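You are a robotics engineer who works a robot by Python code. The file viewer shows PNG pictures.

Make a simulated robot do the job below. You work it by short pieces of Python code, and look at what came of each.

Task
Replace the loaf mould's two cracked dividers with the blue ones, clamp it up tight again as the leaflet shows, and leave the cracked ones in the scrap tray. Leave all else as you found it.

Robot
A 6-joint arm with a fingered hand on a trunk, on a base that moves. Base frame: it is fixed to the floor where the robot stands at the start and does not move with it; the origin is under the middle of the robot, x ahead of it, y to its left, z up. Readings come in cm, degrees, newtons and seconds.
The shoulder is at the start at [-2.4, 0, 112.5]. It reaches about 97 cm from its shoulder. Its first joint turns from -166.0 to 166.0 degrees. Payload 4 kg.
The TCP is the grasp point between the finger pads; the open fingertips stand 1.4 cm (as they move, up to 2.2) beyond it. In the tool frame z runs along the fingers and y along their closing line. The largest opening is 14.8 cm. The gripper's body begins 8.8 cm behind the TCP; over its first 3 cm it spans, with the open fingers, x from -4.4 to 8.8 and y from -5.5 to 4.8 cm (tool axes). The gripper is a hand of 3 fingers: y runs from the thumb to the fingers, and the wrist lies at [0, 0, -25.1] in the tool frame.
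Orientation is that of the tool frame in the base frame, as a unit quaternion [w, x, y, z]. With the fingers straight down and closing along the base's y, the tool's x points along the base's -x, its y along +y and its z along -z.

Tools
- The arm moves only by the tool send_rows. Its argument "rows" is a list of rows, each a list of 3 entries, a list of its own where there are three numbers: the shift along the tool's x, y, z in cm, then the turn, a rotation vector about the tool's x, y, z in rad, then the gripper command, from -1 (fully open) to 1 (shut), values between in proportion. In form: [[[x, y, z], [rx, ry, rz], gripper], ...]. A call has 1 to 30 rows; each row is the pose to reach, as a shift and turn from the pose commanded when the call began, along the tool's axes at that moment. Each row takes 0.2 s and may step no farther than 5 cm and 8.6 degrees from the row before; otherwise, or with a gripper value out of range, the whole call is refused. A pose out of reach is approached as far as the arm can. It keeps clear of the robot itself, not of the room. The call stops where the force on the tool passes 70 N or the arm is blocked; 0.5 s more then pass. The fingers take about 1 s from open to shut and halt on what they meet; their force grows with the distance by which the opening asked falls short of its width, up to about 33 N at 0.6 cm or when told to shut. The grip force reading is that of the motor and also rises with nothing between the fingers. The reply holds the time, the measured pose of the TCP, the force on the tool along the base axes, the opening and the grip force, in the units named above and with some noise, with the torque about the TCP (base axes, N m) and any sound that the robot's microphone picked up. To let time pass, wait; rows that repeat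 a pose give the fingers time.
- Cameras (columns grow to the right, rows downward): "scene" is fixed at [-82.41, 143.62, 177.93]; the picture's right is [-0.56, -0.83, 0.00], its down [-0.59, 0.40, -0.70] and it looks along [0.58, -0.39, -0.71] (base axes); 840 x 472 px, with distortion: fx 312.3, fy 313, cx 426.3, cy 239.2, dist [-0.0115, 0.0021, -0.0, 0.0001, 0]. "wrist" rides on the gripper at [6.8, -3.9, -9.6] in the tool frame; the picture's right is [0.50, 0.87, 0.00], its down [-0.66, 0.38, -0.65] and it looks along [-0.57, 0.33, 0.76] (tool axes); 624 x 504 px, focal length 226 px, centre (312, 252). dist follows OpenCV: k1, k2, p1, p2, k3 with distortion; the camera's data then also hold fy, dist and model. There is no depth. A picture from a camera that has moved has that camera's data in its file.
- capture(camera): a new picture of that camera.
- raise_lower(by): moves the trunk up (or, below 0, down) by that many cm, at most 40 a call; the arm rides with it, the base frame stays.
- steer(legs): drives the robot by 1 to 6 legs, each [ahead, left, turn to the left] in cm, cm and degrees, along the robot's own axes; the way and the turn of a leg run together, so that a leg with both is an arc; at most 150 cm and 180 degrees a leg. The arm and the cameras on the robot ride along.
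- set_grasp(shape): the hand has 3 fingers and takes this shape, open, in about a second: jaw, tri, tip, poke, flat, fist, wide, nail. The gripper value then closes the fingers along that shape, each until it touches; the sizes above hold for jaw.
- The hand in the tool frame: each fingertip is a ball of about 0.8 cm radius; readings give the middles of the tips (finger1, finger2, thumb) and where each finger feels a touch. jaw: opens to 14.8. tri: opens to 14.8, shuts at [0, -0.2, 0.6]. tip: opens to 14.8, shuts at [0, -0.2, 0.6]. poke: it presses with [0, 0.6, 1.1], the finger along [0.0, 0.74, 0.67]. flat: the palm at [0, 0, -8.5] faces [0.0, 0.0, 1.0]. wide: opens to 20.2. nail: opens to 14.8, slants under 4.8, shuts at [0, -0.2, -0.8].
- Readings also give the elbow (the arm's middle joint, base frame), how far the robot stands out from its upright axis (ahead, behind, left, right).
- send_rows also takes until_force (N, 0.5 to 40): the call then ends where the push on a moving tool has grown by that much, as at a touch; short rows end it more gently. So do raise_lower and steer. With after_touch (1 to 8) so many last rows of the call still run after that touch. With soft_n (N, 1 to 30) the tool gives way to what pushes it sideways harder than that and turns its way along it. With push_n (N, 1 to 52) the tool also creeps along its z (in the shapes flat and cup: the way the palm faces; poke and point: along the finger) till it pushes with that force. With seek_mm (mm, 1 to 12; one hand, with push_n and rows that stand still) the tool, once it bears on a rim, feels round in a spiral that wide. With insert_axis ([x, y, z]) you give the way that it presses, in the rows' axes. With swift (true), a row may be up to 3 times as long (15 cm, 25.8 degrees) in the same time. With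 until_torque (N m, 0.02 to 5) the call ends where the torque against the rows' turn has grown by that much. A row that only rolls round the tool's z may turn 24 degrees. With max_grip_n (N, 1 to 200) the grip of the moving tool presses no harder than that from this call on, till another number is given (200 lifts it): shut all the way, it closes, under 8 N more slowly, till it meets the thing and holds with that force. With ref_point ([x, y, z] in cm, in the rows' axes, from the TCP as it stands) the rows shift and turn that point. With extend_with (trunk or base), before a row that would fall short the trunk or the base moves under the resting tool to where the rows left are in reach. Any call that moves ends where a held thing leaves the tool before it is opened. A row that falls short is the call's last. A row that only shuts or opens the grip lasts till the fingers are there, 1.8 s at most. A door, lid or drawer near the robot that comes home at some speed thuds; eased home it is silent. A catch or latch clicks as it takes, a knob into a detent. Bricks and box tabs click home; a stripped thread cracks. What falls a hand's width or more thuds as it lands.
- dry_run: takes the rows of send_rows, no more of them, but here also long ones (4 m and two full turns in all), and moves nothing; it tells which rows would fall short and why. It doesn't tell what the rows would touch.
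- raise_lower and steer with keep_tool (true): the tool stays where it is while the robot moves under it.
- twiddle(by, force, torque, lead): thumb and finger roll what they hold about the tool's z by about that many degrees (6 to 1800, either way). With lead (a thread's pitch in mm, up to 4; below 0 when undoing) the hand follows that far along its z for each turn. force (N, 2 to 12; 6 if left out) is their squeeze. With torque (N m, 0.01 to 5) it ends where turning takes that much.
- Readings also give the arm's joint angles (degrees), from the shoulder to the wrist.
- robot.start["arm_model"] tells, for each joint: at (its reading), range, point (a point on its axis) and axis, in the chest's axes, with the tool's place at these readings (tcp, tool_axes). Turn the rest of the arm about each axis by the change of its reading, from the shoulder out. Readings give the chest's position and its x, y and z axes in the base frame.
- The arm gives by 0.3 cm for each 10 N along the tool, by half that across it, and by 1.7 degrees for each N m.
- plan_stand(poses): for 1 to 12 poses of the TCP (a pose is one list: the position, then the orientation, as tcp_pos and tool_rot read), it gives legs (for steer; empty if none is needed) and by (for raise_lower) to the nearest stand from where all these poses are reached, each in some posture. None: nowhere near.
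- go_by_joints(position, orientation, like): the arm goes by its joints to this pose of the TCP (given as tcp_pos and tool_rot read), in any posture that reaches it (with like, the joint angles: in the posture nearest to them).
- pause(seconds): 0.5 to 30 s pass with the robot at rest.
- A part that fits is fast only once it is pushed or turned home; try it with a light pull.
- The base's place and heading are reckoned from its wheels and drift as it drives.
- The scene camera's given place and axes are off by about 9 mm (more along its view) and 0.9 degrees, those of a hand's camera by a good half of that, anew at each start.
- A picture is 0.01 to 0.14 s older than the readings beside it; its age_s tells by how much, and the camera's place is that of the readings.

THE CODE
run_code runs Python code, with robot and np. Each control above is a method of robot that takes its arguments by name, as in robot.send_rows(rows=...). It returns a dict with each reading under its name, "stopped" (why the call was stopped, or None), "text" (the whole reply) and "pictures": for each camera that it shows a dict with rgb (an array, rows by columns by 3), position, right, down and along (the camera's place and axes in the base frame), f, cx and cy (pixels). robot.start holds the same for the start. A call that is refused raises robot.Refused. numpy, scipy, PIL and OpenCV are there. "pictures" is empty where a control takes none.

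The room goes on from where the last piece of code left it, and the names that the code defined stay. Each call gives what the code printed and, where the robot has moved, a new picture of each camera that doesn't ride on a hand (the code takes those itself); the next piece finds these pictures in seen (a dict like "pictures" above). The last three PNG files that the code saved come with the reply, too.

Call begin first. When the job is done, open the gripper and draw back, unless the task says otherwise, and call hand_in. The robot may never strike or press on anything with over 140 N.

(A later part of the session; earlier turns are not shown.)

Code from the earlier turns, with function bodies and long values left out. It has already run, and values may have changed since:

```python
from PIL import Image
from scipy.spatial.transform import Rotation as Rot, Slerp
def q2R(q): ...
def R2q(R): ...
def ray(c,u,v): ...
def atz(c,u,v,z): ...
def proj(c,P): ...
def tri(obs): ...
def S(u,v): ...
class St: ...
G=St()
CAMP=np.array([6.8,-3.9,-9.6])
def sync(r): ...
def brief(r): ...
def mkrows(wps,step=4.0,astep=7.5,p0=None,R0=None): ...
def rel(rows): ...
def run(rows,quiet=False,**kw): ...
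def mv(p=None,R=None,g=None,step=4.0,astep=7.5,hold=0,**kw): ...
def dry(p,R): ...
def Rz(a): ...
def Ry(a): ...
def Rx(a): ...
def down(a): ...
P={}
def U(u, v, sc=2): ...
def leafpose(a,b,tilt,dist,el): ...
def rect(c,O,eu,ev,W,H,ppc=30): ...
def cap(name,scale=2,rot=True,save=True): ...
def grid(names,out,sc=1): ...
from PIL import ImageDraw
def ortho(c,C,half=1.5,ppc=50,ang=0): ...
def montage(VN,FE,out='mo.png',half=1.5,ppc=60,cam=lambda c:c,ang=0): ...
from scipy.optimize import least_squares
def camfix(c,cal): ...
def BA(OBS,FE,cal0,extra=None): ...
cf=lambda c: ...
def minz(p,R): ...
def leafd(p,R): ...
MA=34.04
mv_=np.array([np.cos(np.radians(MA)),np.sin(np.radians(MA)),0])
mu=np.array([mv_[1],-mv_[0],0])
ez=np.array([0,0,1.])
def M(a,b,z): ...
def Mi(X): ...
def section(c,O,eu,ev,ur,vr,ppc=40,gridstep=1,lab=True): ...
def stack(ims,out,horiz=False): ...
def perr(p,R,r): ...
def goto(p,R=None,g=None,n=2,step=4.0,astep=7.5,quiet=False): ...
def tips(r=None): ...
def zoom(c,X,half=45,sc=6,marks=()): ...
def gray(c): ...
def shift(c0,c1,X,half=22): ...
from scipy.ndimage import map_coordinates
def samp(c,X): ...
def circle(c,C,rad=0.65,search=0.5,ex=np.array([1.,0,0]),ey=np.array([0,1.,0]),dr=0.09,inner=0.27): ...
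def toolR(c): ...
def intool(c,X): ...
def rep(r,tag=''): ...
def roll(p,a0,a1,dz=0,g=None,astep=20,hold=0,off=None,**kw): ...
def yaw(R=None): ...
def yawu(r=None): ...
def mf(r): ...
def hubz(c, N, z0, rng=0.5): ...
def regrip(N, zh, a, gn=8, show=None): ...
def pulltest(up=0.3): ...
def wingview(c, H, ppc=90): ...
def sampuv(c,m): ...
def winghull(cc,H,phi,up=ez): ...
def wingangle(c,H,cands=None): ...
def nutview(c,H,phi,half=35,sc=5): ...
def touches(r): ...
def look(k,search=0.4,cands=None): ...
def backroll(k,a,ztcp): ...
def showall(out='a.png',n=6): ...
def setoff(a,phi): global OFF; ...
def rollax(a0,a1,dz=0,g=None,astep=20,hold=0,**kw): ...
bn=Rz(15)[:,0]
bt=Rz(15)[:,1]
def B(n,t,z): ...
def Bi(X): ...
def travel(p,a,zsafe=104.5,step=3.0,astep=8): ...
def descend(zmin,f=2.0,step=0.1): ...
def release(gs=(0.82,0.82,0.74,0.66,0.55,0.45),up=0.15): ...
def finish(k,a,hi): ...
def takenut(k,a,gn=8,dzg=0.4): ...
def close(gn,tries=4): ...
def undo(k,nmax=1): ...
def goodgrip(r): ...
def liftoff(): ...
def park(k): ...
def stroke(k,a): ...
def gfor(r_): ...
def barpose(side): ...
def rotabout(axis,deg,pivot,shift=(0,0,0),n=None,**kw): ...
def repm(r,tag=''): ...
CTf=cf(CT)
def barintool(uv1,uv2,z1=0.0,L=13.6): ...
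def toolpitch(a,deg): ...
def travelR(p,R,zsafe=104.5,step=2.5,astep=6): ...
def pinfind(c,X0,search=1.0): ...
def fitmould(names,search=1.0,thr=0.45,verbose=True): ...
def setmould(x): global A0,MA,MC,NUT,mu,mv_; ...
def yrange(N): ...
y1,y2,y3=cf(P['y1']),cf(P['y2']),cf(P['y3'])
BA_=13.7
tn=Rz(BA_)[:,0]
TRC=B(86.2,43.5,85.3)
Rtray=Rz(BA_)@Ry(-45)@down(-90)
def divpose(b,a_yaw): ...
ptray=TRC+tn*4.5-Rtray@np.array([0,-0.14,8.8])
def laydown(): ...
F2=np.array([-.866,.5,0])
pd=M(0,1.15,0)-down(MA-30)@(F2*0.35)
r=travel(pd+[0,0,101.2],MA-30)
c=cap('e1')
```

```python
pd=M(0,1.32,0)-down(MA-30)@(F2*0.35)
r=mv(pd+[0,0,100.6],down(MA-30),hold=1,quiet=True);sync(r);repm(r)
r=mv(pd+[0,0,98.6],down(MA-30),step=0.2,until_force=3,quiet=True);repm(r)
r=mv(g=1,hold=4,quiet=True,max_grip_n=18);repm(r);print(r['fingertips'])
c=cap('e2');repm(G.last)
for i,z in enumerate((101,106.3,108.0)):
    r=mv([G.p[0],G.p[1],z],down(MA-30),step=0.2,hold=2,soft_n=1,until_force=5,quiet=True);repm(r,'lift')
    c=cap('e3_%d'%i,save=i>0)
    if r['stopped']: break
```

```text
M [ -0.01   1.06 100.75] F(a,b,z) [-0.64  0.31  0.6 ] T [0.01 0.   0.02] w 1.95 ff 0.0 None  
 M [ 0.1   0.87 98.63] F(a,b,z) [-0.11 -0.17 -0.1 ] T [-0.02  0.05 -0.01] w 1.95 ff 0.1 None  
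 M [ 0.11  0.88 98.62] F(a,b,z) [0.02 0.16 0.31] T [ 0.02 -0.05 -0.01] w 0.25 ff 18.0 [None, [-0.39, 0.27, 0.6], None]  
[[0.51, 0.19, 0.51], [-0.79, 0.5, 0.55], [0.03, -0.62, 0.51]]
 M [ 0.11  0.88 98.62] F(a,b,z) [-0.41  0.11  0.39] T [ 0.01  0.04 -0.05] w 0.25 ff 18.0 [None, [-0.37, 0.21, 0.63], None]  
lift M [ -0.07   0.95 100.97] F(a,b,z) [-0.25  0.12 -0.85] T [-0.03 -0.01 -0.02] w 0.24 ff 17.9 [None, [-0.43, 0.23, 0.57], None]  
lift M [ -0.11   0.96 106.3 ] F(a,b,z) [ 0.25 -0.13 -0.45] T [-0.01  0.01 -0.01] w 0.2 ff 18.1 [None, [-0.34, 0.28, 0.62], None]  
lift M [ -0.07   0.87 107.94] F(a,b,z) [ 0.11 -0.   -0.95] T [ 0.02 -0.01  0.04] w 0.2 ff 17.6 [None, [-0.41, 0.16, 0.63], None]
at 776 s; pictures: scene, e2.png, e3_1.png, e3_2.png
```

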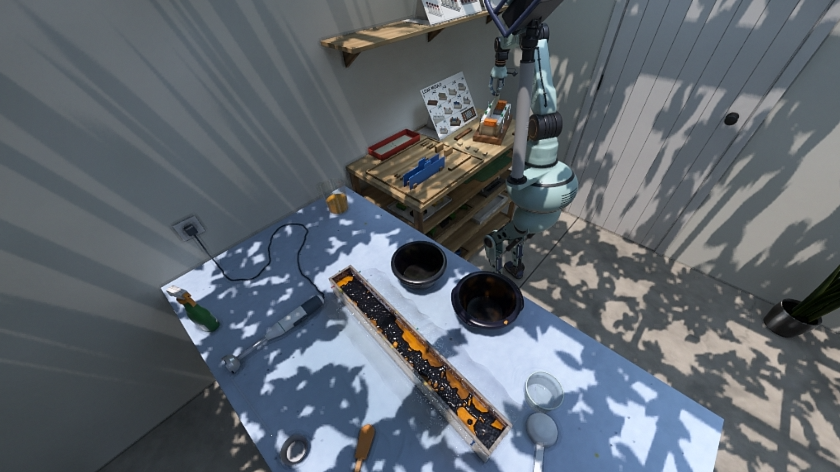

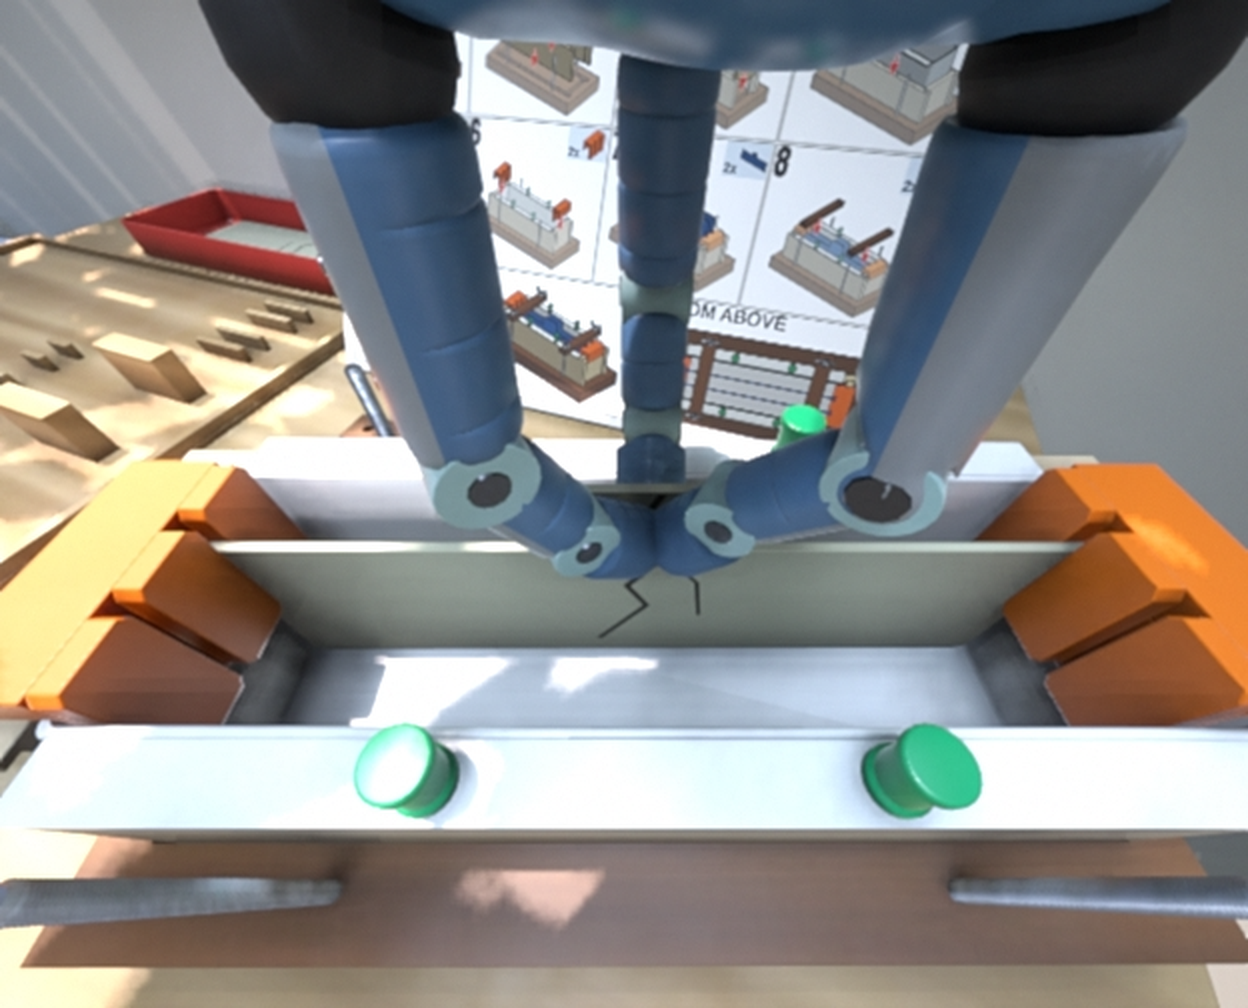

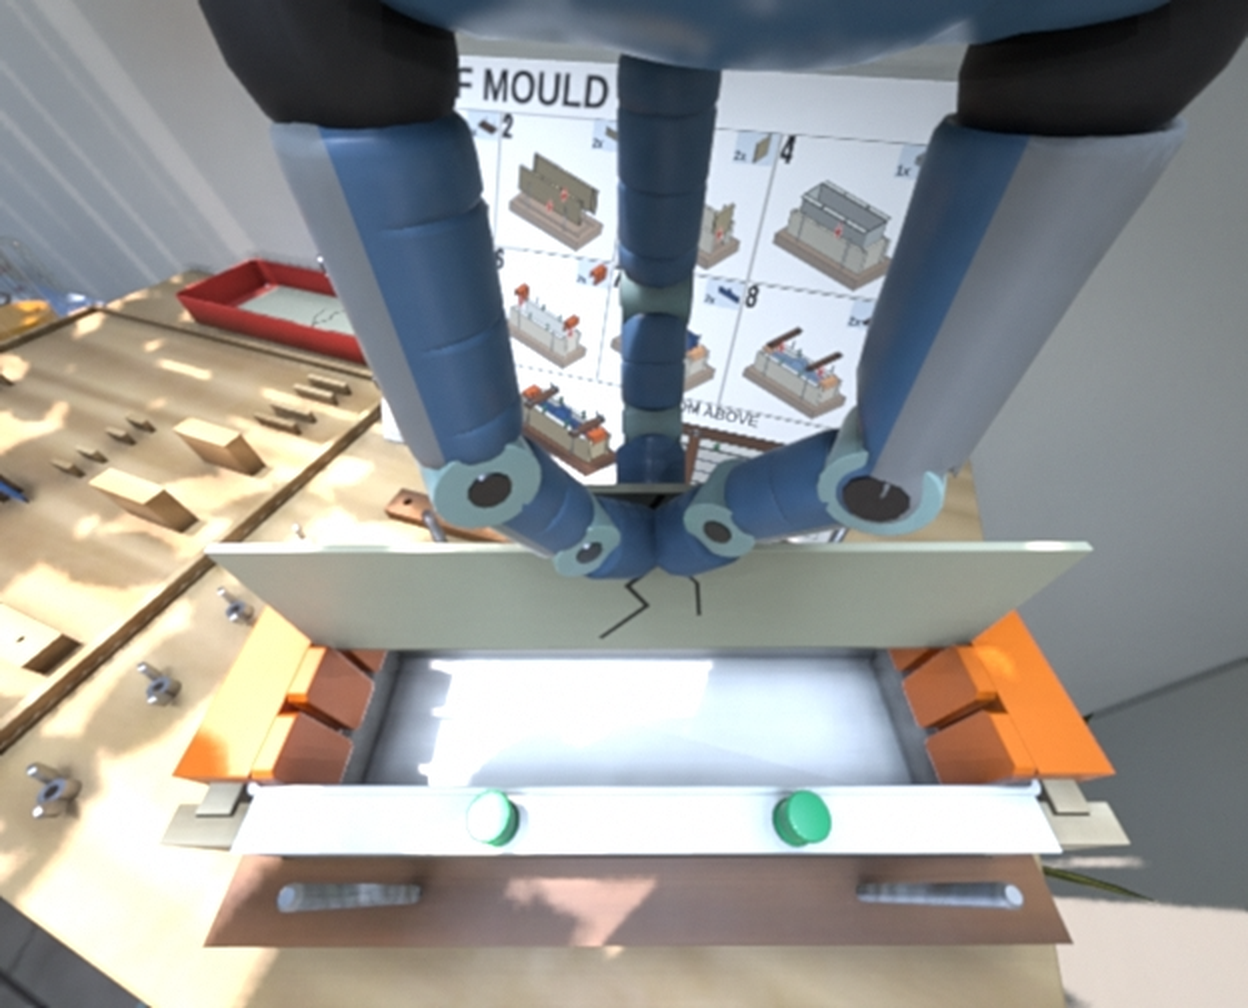

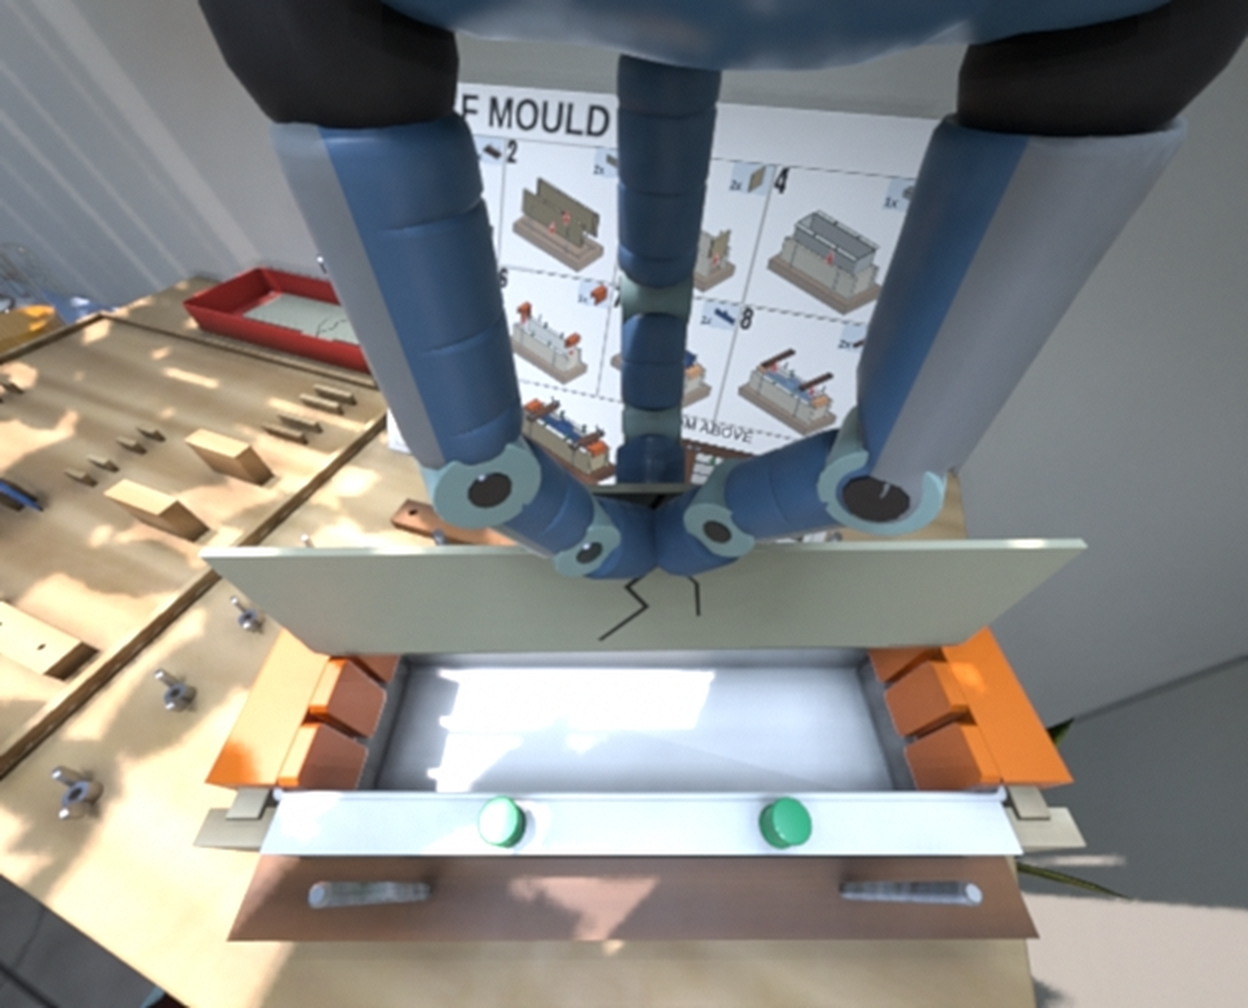

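```python
r=mv([G.p[0],G.p[1],113],step=1,quiet=True)
r=travel(B(60,43.5,112),BA_-30,zsafe=113,step=2.5);rep(r)
Rtray2=Rz(BA_)@Ry(-45)@down(-30)
ptray=TRC+tn*4.6+[0,0,0.4]-Rtray2@(F2*0.25+[0,0,9.2]);print(Bi(ptray),'camera',Bi(ptray+Rtray2@CAMP))
r=run(mkrows([(ptray-tn*10+[0,0,10],Rtray2,G.g),(ptray-tn*1+[0,0,5],Rtray2,G.g)],2.5,5),quiet=True);r=mv(hold=1,quiet=True);sync(r);rep(r)
c=cap('d6')
r=mv(ptray+[0,0,1.3],Rtray2,step=0.5,until_force=2.5,quiet=True);rep(r)
if not r['stopped']: r=mv(ptray-[0,0,1.0],Rtray2,step=0.15,until_force=1.8,quiet=True);rep(r)
c=cap('d7');print(Bi(c['tp']))
```

```text
pos [46.99, 57.62, 111.89] yaw -16.1 F [0.1, 0.1, -0.9] T [0.0, -0.04, -0.02] w 0.2 ff 17.7 touch [None, [-0.45, 0.11, 0.63], None]  
[84.12 43.55 92.03] camera [71.79 43.85 93.27]
 pos [68.94, 63.72, 97.02] yaw -25.4 F [0.32, -0.06, -0.69] T [-0.02, 0.02, -0.03] w 0.2 ff 18.2 touch [None, [-0.38, 0.14, 0.46], None]  
 pos [70.36, 63.64, 93.24] yaw -25.4 F [-0.2, 0.3, -0.5] T [-0.03, 0.02, 0.0] w 0.2 ff 18.2 touch [None, [-0.38, 0.18, 0.48], None]  
t 791.8 pos [70.18, 63.8, 91.75] F [0.0, -0.3, 1.9] T [0.0, -0.03, 0.0] w 0.2 ff 18.1 stop stopped in row 12: the force on the tool changed by as much as was asked; the commanded pose now lies on the row's line, as far along as the tool got
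   | touch: [-, [-0.38, 0.21, 0.64], -]
 pos [70.18, 63.8, 91.75] yaw -25.6 F [0.0, -0.3, 1.9] T [0.0, -0.03, 0.0] w 0.2 ff 18.1 touch [None, [-0.38, 0.21, 0.64], None] stopped in row 12: the force on the tool changed by as much as was asked; the commanded pose now lies on the row's line, as far along as the tool got 
[84.3  43.46 91.75]
at 792 s; pictures: scene, d6.png, d7.png
```

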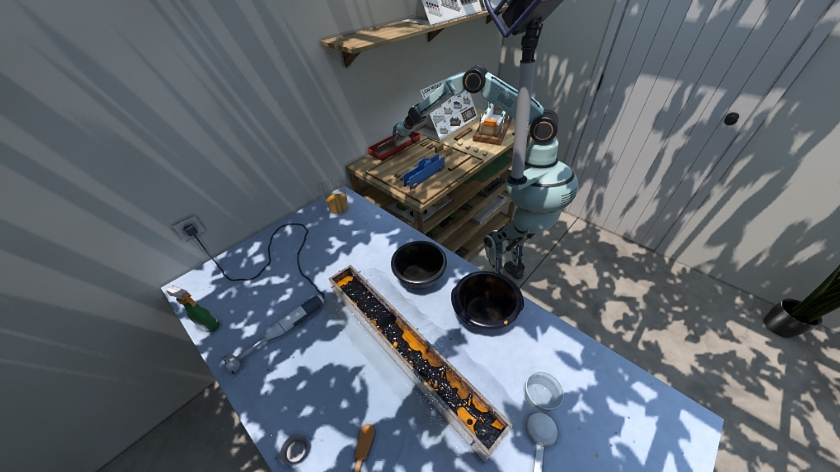

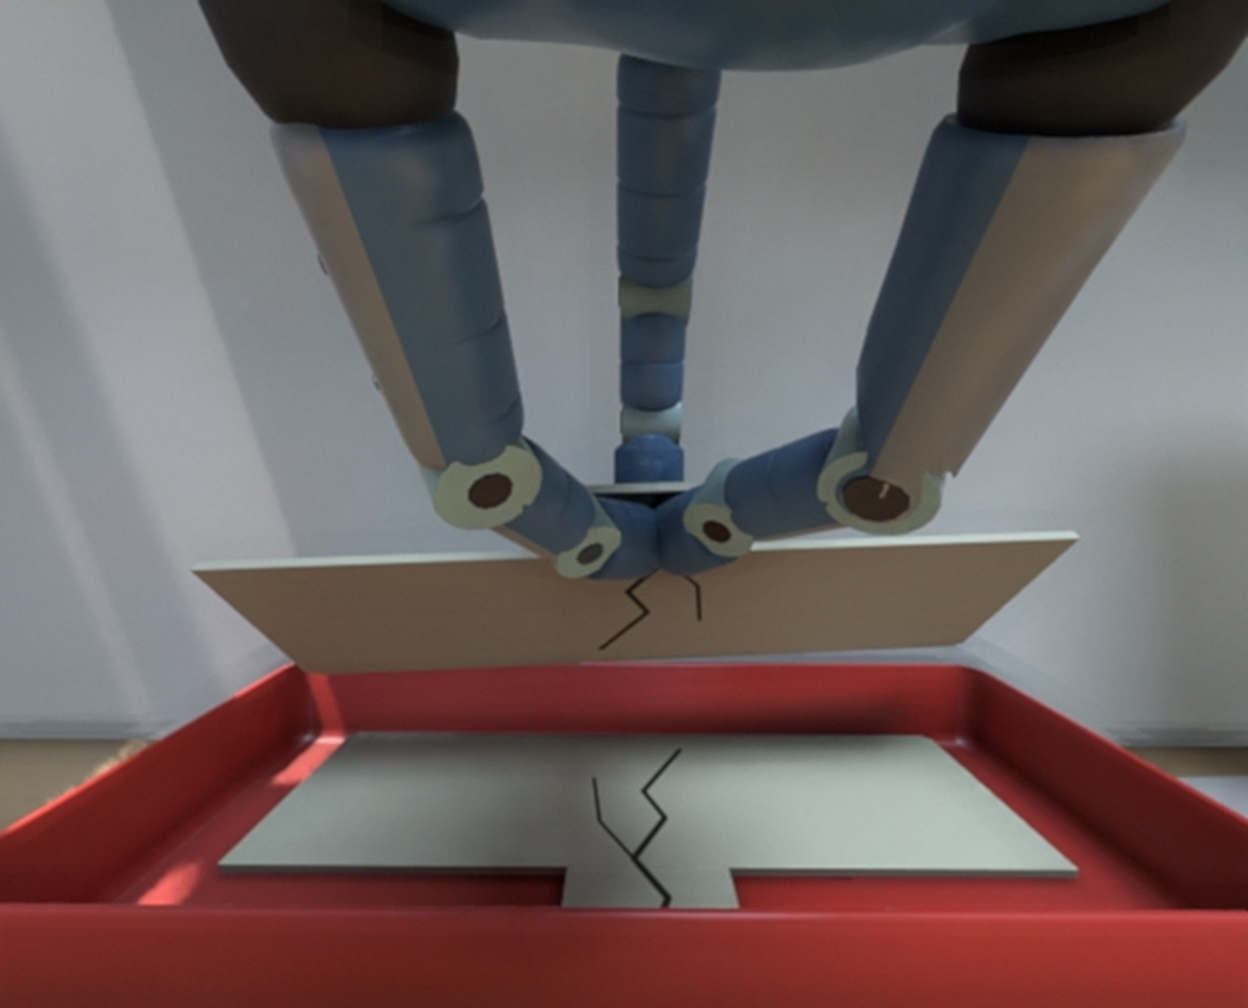

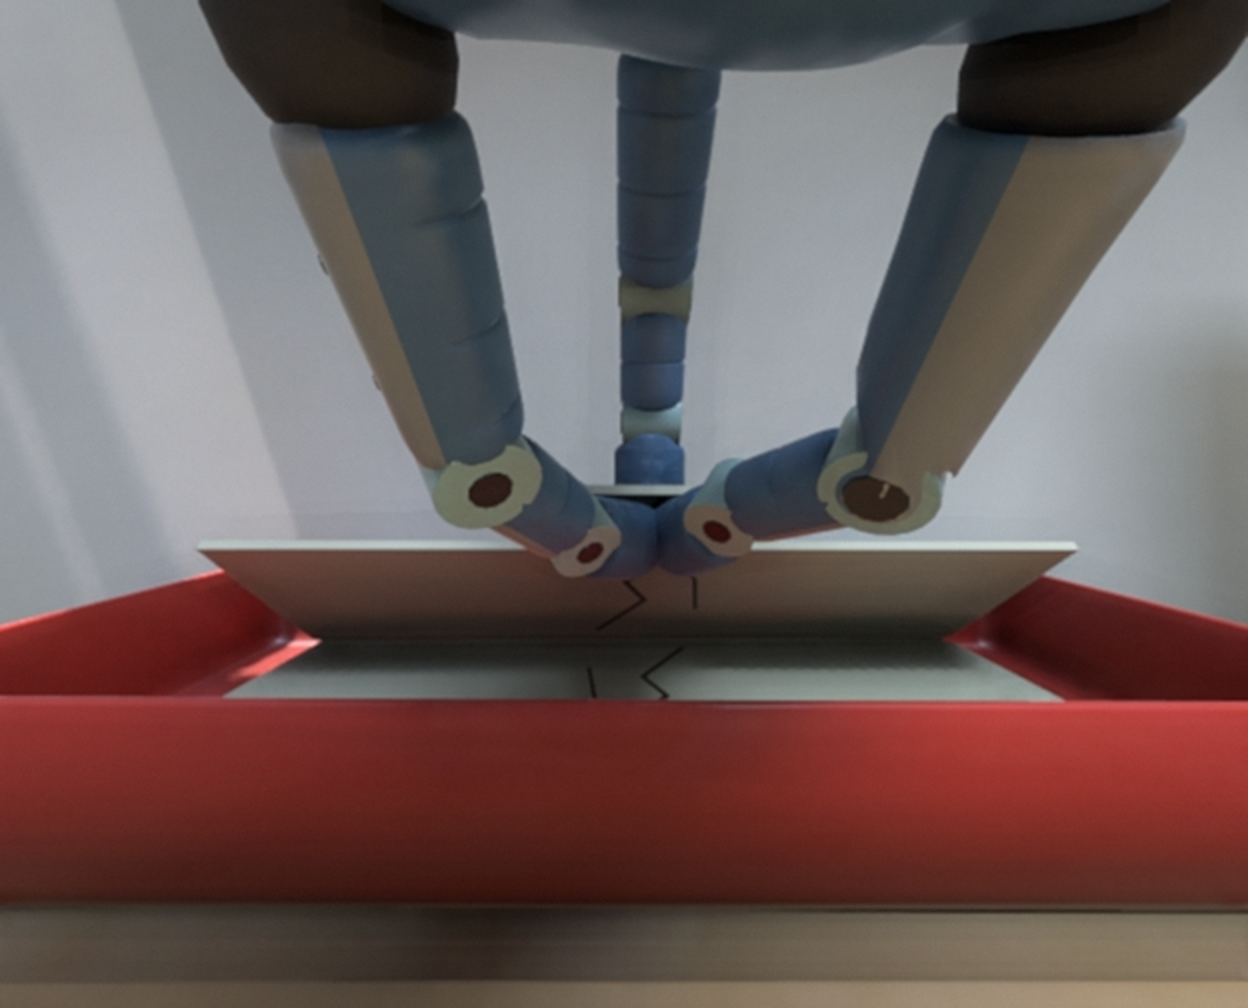

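```python
laydown()
travelR(B(66,43,108),down(-15),zsafe=100);mv(g=-1,quiet=True);cap('d8')
travel(B(49,57,101),BA_-30,zsafe=108);cap('f0')
travel(B(52,57,101),BA_-210,zsafe=101);cap('f1');
```

```text
pos [70.18, 63.79, 91.73] yaw -25.6 F [-0.29, -0.01, 0.04] T [0.0, -0.01, 0.01] w 1.96 ff 0.0 touch None  
 pos [68.01, 63.33, 93.99] yaw -25.6 F [-0.22, -0.03, 0.26] T [0.0, -0.01, 0.01] w 1.95 ff 0.1 touch None  
 pos [60.48, 61.4, 101.88] yaw -25.4 F [-0.3, 0.0, 0.5] T [-0.05, -0.01, 0.0] w 5.79 ff 0.0 touch None
at 811 s; pictures: scene, d8.png, f0.png, f1.png
```

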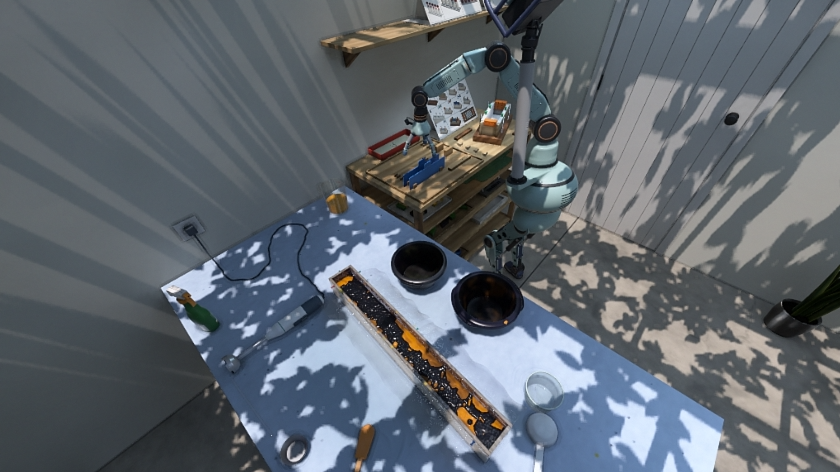

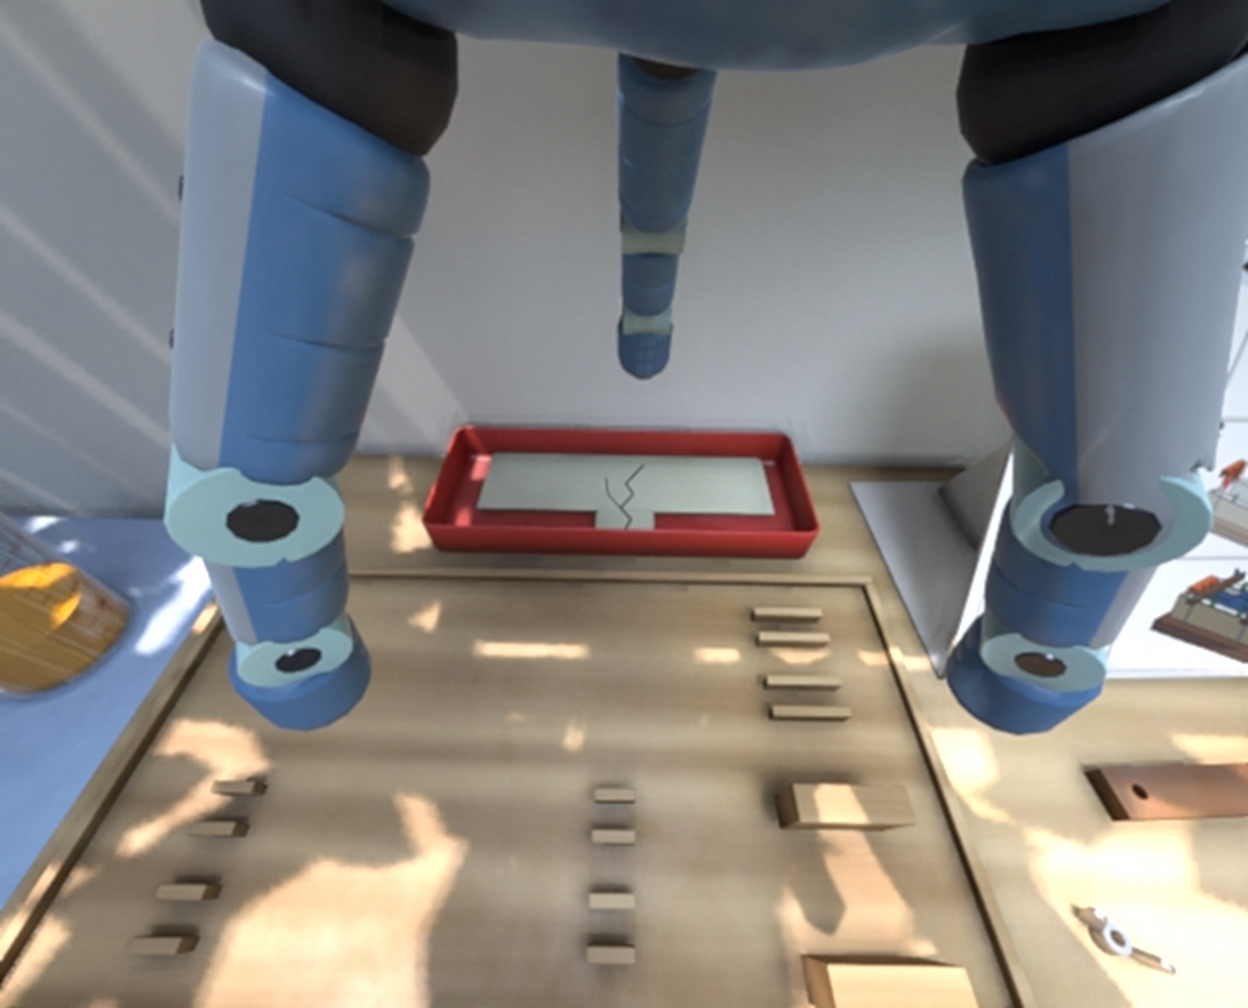

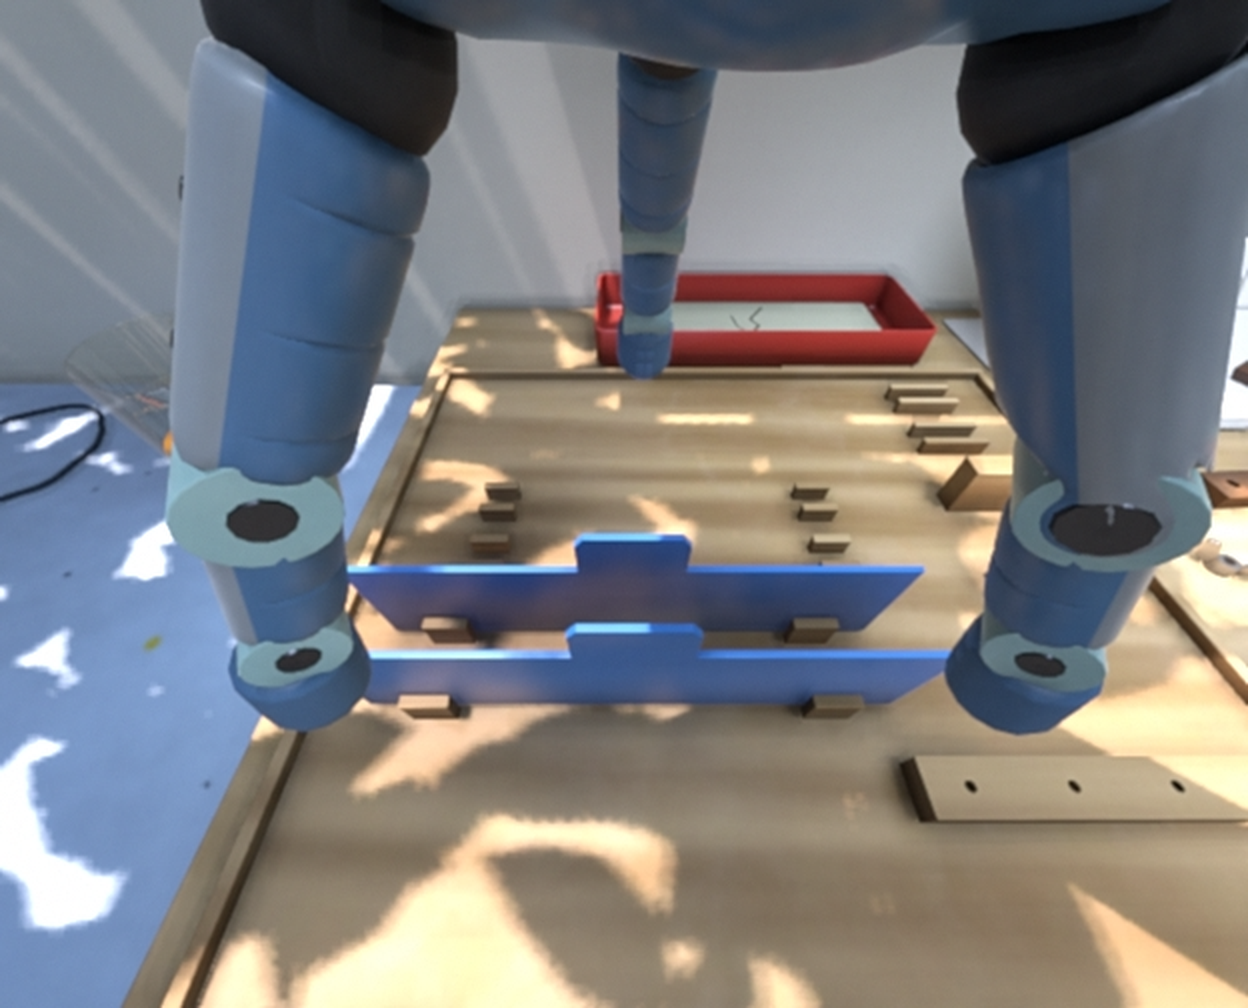

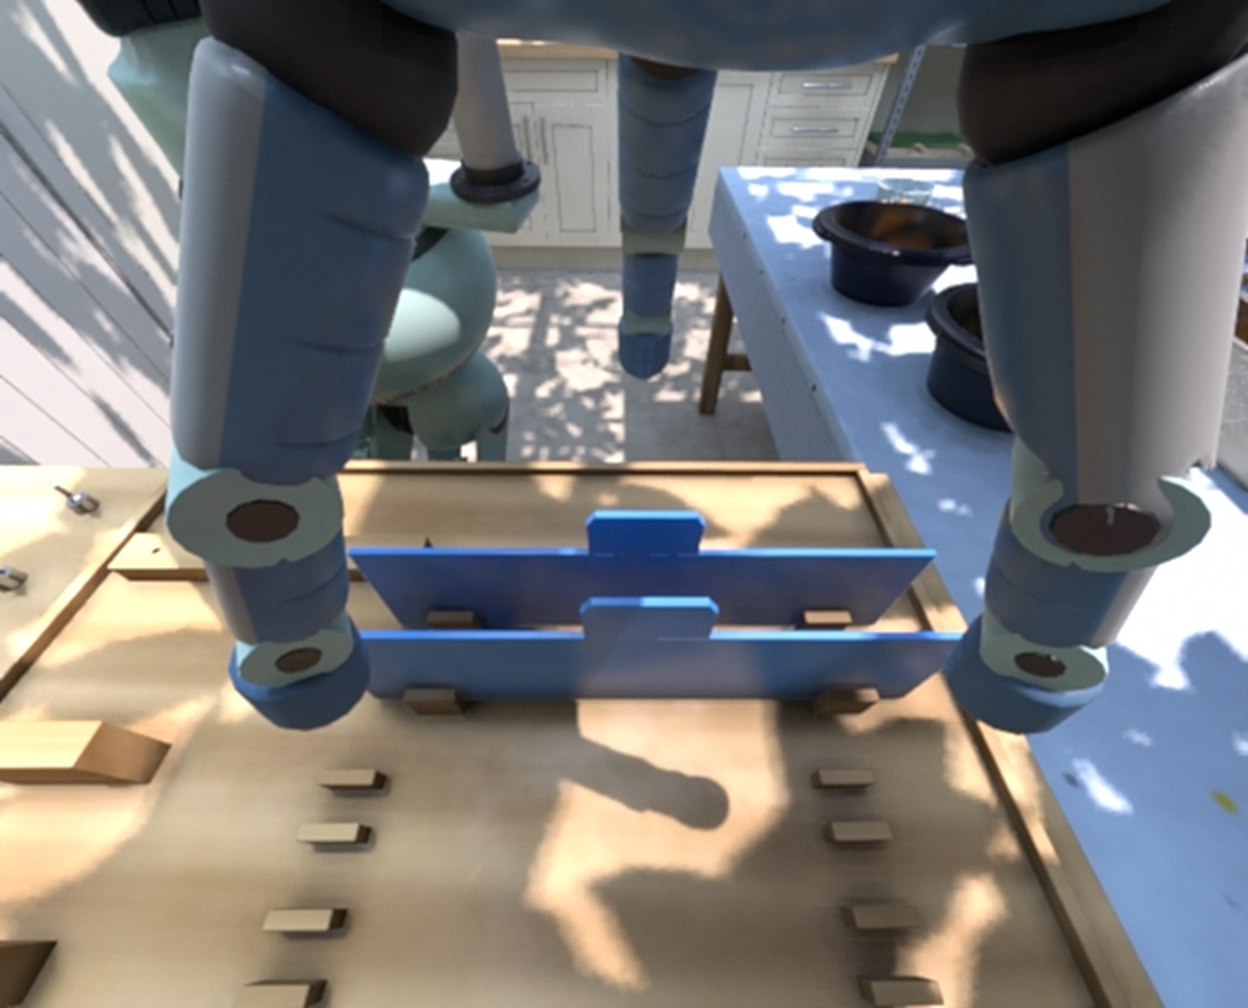

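```python
f0,f1=cf(P['f0']),cf(P['f1'])
pts={'near L':((573,627),(699,513)),'near R':((696,627),(594,513)),'far L':((582,537),(711,602)),'far R':((684,537),(588,602))}
T_={}
for n,(a,b) in pts.items():
    T_[n],e=tri([(f0,*U(*a)),(f1,*U(*b))]);print(n,Bi(T_[n]),e)
for n,obs in [('near endL',[(y3,361,615),(f1,935,552)]),('near endR',[(y3,906,624),(f1,350,551)]),('far endR',[(y3,878,556),(f0,922,569)])]:
    print(n,Bi(tri([(c_,*U(u,v)) for c_,u,v in obs])[0]))
a_=atz(f1,*U(935,552),92.4);b_=atz(f1,*U(350,551),92.4);d=a_-b_;print(Bi(a_),Bi(b_),np.linalg.norm(d),np.degrees(np.arctan2(d[1],d[0]))-90)
a_=atz(f0,*U(352,569),92.4);b_=atz(f0,*U(922,569),92.4);d=a_-b_;print(Bi(a_),Bi(b_),np.linalg.norm(d),np.degrees(np.arctan2(d[1],d[0]))-90)
TAB={'near':(T_['near L']+T_['near R'])/2,'far':(T_['far L']+T_['far R'])/2};print(TAB)
```

```text
near L [48.15 59.45 95.45] [0.03 0.03]
near R [48.07 55.13 95.44] [0.01 0.01]
far L [52.13 59.32 95.34] [0.01 0.01]
far R [52.05 55.04 95.33] [0.07 0.07]
near endL [48.42 70.53 92.74]
near endR [47.91 43.96 92.76]
far endR [52.65 43.01 91.55]
[48.19 70.89 92.4 ] [47.68 43.76 92.4 ] 27.13682605529487 13.922122765415665
[52.65 70.19 92.4 ] [52.11 43.7  92.4 ] 26.49443700344072 13.83062666700576
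{'near': array([31.64, 67.79, 95.45]), 'far': array([35.52, 68.72, 95.34])}
at 811 s; pictures: none, as the robot has not moved
```

```python
def pickblue(k):
    T=TAB[k];a=13.85-30;R=down(a)
    mv(g=gfor(1.9),quiet=True)
    pd=np.array([T[0],T[1],0])-R@(F2*0.38)
    r=travel(pd+[0,0,T[2]+2.4],a,zsafe=101);sync(r)
    r=mv(pd+[0,0,T[2]+1.8],R,hold=1,quiet=True);sync(r);print('err',np.array(r['tcp_pos'])-pd)
    r=mv(pd+[0,0,T[2]-0.4],R,step=0.2,until_force=2.5,quiet=True);rep(r)
    if r['stopped']: return r
    r=mv(g=1,hold=4,quiet=True,max_grip_n=18);rep(r);print(r['fingertips'])
    cap('g0')
    r=mv(G.p+[0,0,3],R,step=0.25,hold=2,soft_n=1,until_force=4,quiet=True);rep(r)
    if r['stopped']: return r
    r=mv([G.p[0],G.p[1],110],R,step=1.2,hold=1,quiet=True);rep(r)
    cap('g1');return r
r=pickblue('near')
```

```text
err [ 0.09  0.02 97.42]
 pos [31.4, 67.86, 95.0] yaw -16.1 F [0.4, 0.7, -0.5] T [-0.01, -0.02, 0.0] w 2.21 ff 0.1 touch None  
 pos [31.43, 67.87, 94.99] yaw -16.2 F [0.31, 0.0, 0.2] T [0.0, -0.07, -0.03] w 0.21 ff 17.8 touch [[0.17, 0.12, 0.56], [-0.38, 0.21, 0.6], [-0.1, -0.44, 0.55]]  
[[0.65, 0.15, 0.54], [-0.81, 0.51, 0.65], [-0.04, -0.79, 0.55]]
 pos [31.32, 67.72, 98.05] yaw -16.1 F [-0.13, -0.26, -0.7] T [-0.03, -0.01, 0.0] w 0.21 ff 17.6 touch [None, [-0.42, 0.23, 0.62], None]  
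 pos [31.4, 67.84, 110.0] yaw -16.1 F [0.3, 0.0, -1.3] T [0.03, 0.02, 0.0] w 0.2 ff 17.9 touch [None, [-0.36, 0.17, 0.62], None]
at 831 s; pictures: scene, g0.png, g1.png
```

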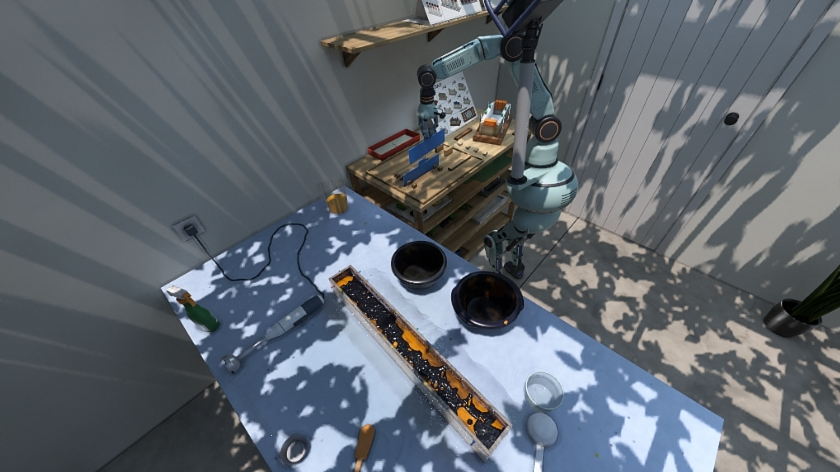

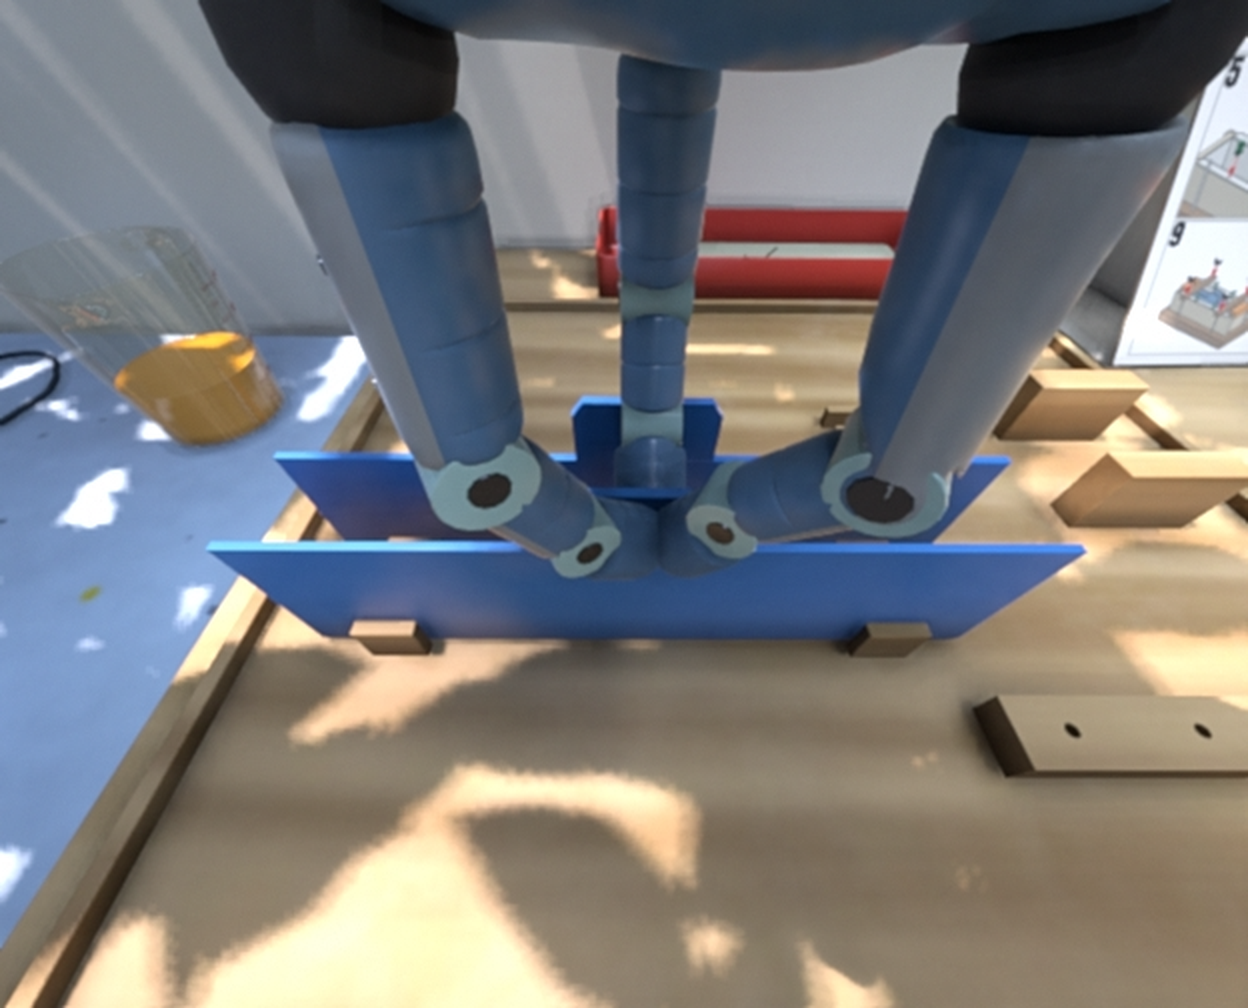

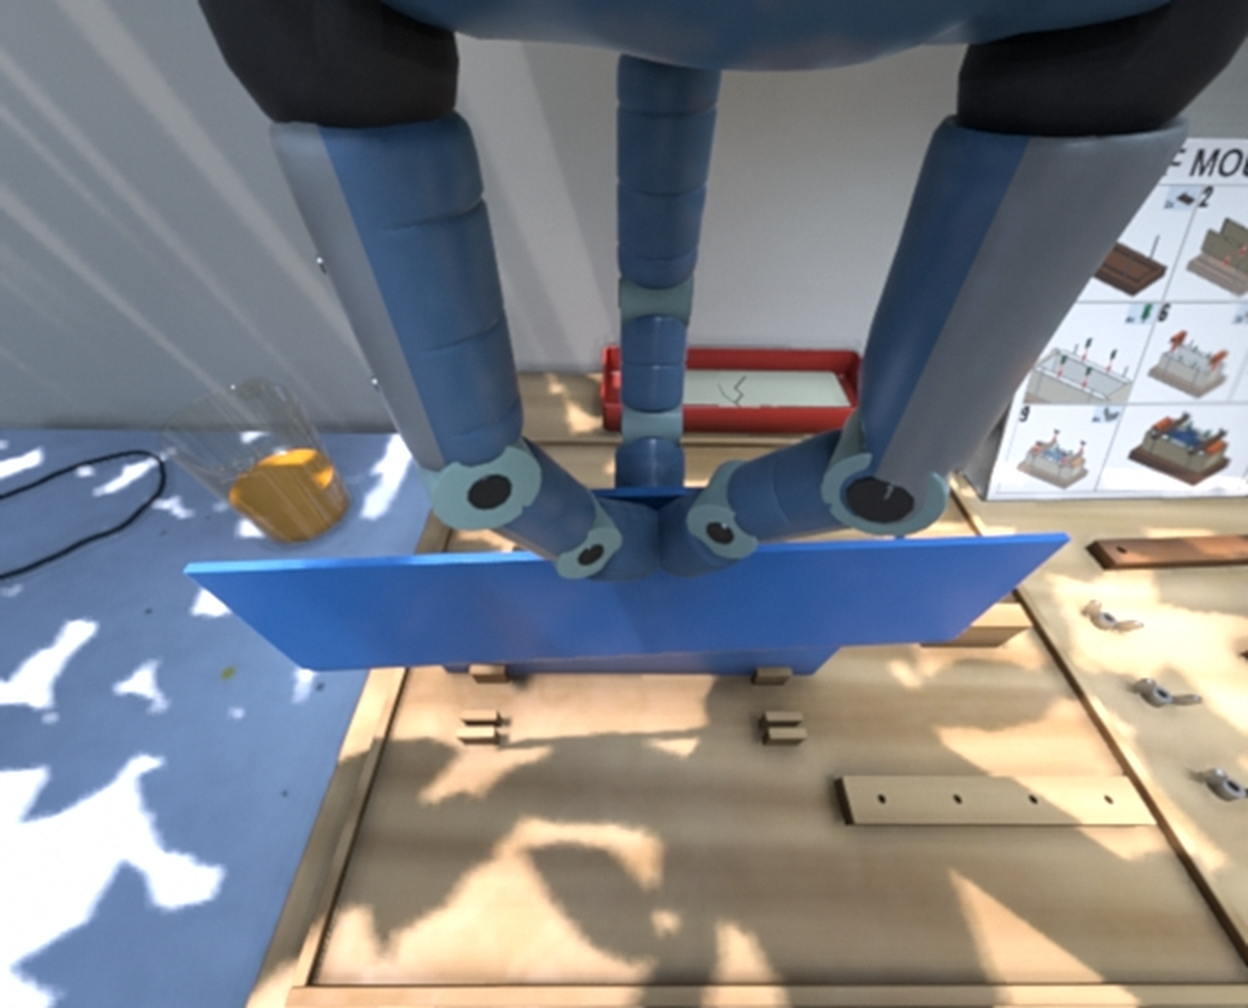

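```python
r=travel(M(0,-1.6,110.5),MA-30,zsafe=112,step=2);repm(r)
c=cap('g2');sync(G.last)
DL,DH=26.5,7.1
# plate frame in the tool frame (nominal): x right, y far, z up
PX=np.array([-.5,-.866,0]);PY=F2;PZ=np.array([0,0,-1.]);RP0=np.stack([PX,PY,PZ],1)
def platepts(x,pts): return x[:3]+pts@(RP0@Rot.from_rotvec(x[3:6]).as_matrix()).T
def plate_edges(L=DL,H=DH):
    E=[]
    for s_ in(1,-1):
        for a in np.linspace(8.6,L/2-0.5,10): E.append(([s_*a,.15,0],[1,0,0],[0,0,1]))
        for z in np.linspace(0.5,H-1.0,10): E.append(([s_*L/2,-.15,-z],[0,0,1],[s_,0,0]))
    for a in np.linspace(-L/2+1,L/2-1,26): E.append(([a,-.15,-H],[1,0,0],[0,0,-1]))
    return [np.array(v,float) for v in zip(*E)]
def fitplate(c,x0,chan=None,L=DL,H=DH,rngs=(14,6,3,2)):
    im=c['rgb'].astype(np.float32)
    f=(im[...,2]-im[...,0])/(im[...,2]+im[...,0]+30)*400 if chan is None else chan
    X,T,O=plate_edges(L,H);x=np.array(x0,float)
    for rg in rngs:
        p=proj(CTf,platepts(x,X));t=proj(CTf,platepts(x,X+T*.05))-p;t/=np.linalg.norm(t,axis=1)[:,None];n=t[:,::-1]*[1,-1]
        o=proj(CTf,platepts(x,X+O*.05))-p;n*=np.sign((n*o).sum(1))[:,None]
        d=np.arange(-rg-1,rg+1.01,0.1);Q=p[:,None]+d[None,:,None]*n[:,None]
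        if chan is None or chan.ndim==2:
            v=sum(map_coordinates(f,[Q[...,1]+k*t[:,1:2],Q[...,0]+k*t[:,0:1]],order=1) for k in(-1,0,1))/3;g=v[:,:-20]-v[:,20:]
            if rg<=3:
                v3=sum(sampuv(c,Q+k*t[:,None]) for k in(-1,0,1))/3;g=np.where(g>0,np.linalg.norm(v3[:,:-20]-v3[:,20:],axis=-1),0)
        else:
            v3=sum(sampuv(c,Q+k*t[:,None]) for k in(-1,0,1))/3;g=np.linalg.norm(v3[:,:-20]-v3[:,20:],axis=-1)
        i=g.argmax(1);q=p+d[10:-10][i][:,None]*n;wt=np.clip(g.max(1)/40,0,1)
        def res(x):
            pin=platepts(x,np.array([0,0,1.65]))
            return np.concatenate([((proj(CTf,platepts(x,X))-q)*n).sum(1)*wt,[(pin@F2-0.25)/0.3]])
        o_=least_squares(res,x,loss='cauchy',f_scale=0.5);x=o_.x
    return x,np.median(abs(o_.fun)),q
def drawplate(c,x,q=None,out='a.png',extra=()):
    im=Image.fromarray(c['rgb']).resize((624*3,504*3),Image.BICUBIC);d=ImageDraw.Draw(im)
    for p_ in list(proj(CTf,platepts(x,plate_edges()[0])))+list(extra):
        u,v=(np.array(p_)+.5)*3;d.ellipse([u-1.5,v-1.5,u+1.5,v+1.5],fill='red')
    im.rotate(180).crop((200,700,1750,1300)).save(out)
XP0=np.concatenate([F2*0.25+[0,0,2.2],[0,0,0]])
xp,e,q=fitplate(c,XP0+[0,0,0,0,0,0.05]);print(xp[:3]@RP0,np.degrees(xp[3:]),e);drawplate(c,xp)
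for H_ in (6.9,7.1,7.3):
    xr,e,q=fitplate(P['e3_1'],XP0,chan=P['e3_1']['rgb'],H=H_,rngs=(3,3,2));print(H_,'ref',xr[:3]@RP0,np.degrees(xr[3:]),e)
drawplate(P['e3_1'],xr,out='b.png')
```

```text
M [ -0.06  -2.03 110.31] F(a,b,z) [-0.42 -1.52 -0.8 ] T [-0.01 -0.02  0.  ] w 0.2 ff 17.6 [None, [-0.4, 0.27, 0.61], None]  
[-0.1   0.07 -2.03] [-2.02  0.23  3.51] 0.36863913688417776
6.9 ref [ 0.75  0.07 -2.02] [0.4  2.55 1.48] 0.2957930529665418
7.1 ref [ 0.81  0.02 -1.95] [1.18 2.8  1.6 ] 0.21968909062796263
7.3 ref [-0.79  0.26 -2.28] [-1.92 -1.9  -1.73] 0.35374069730875063
at 840 s; pictures: scene, g2.png, a.png, b.png
```

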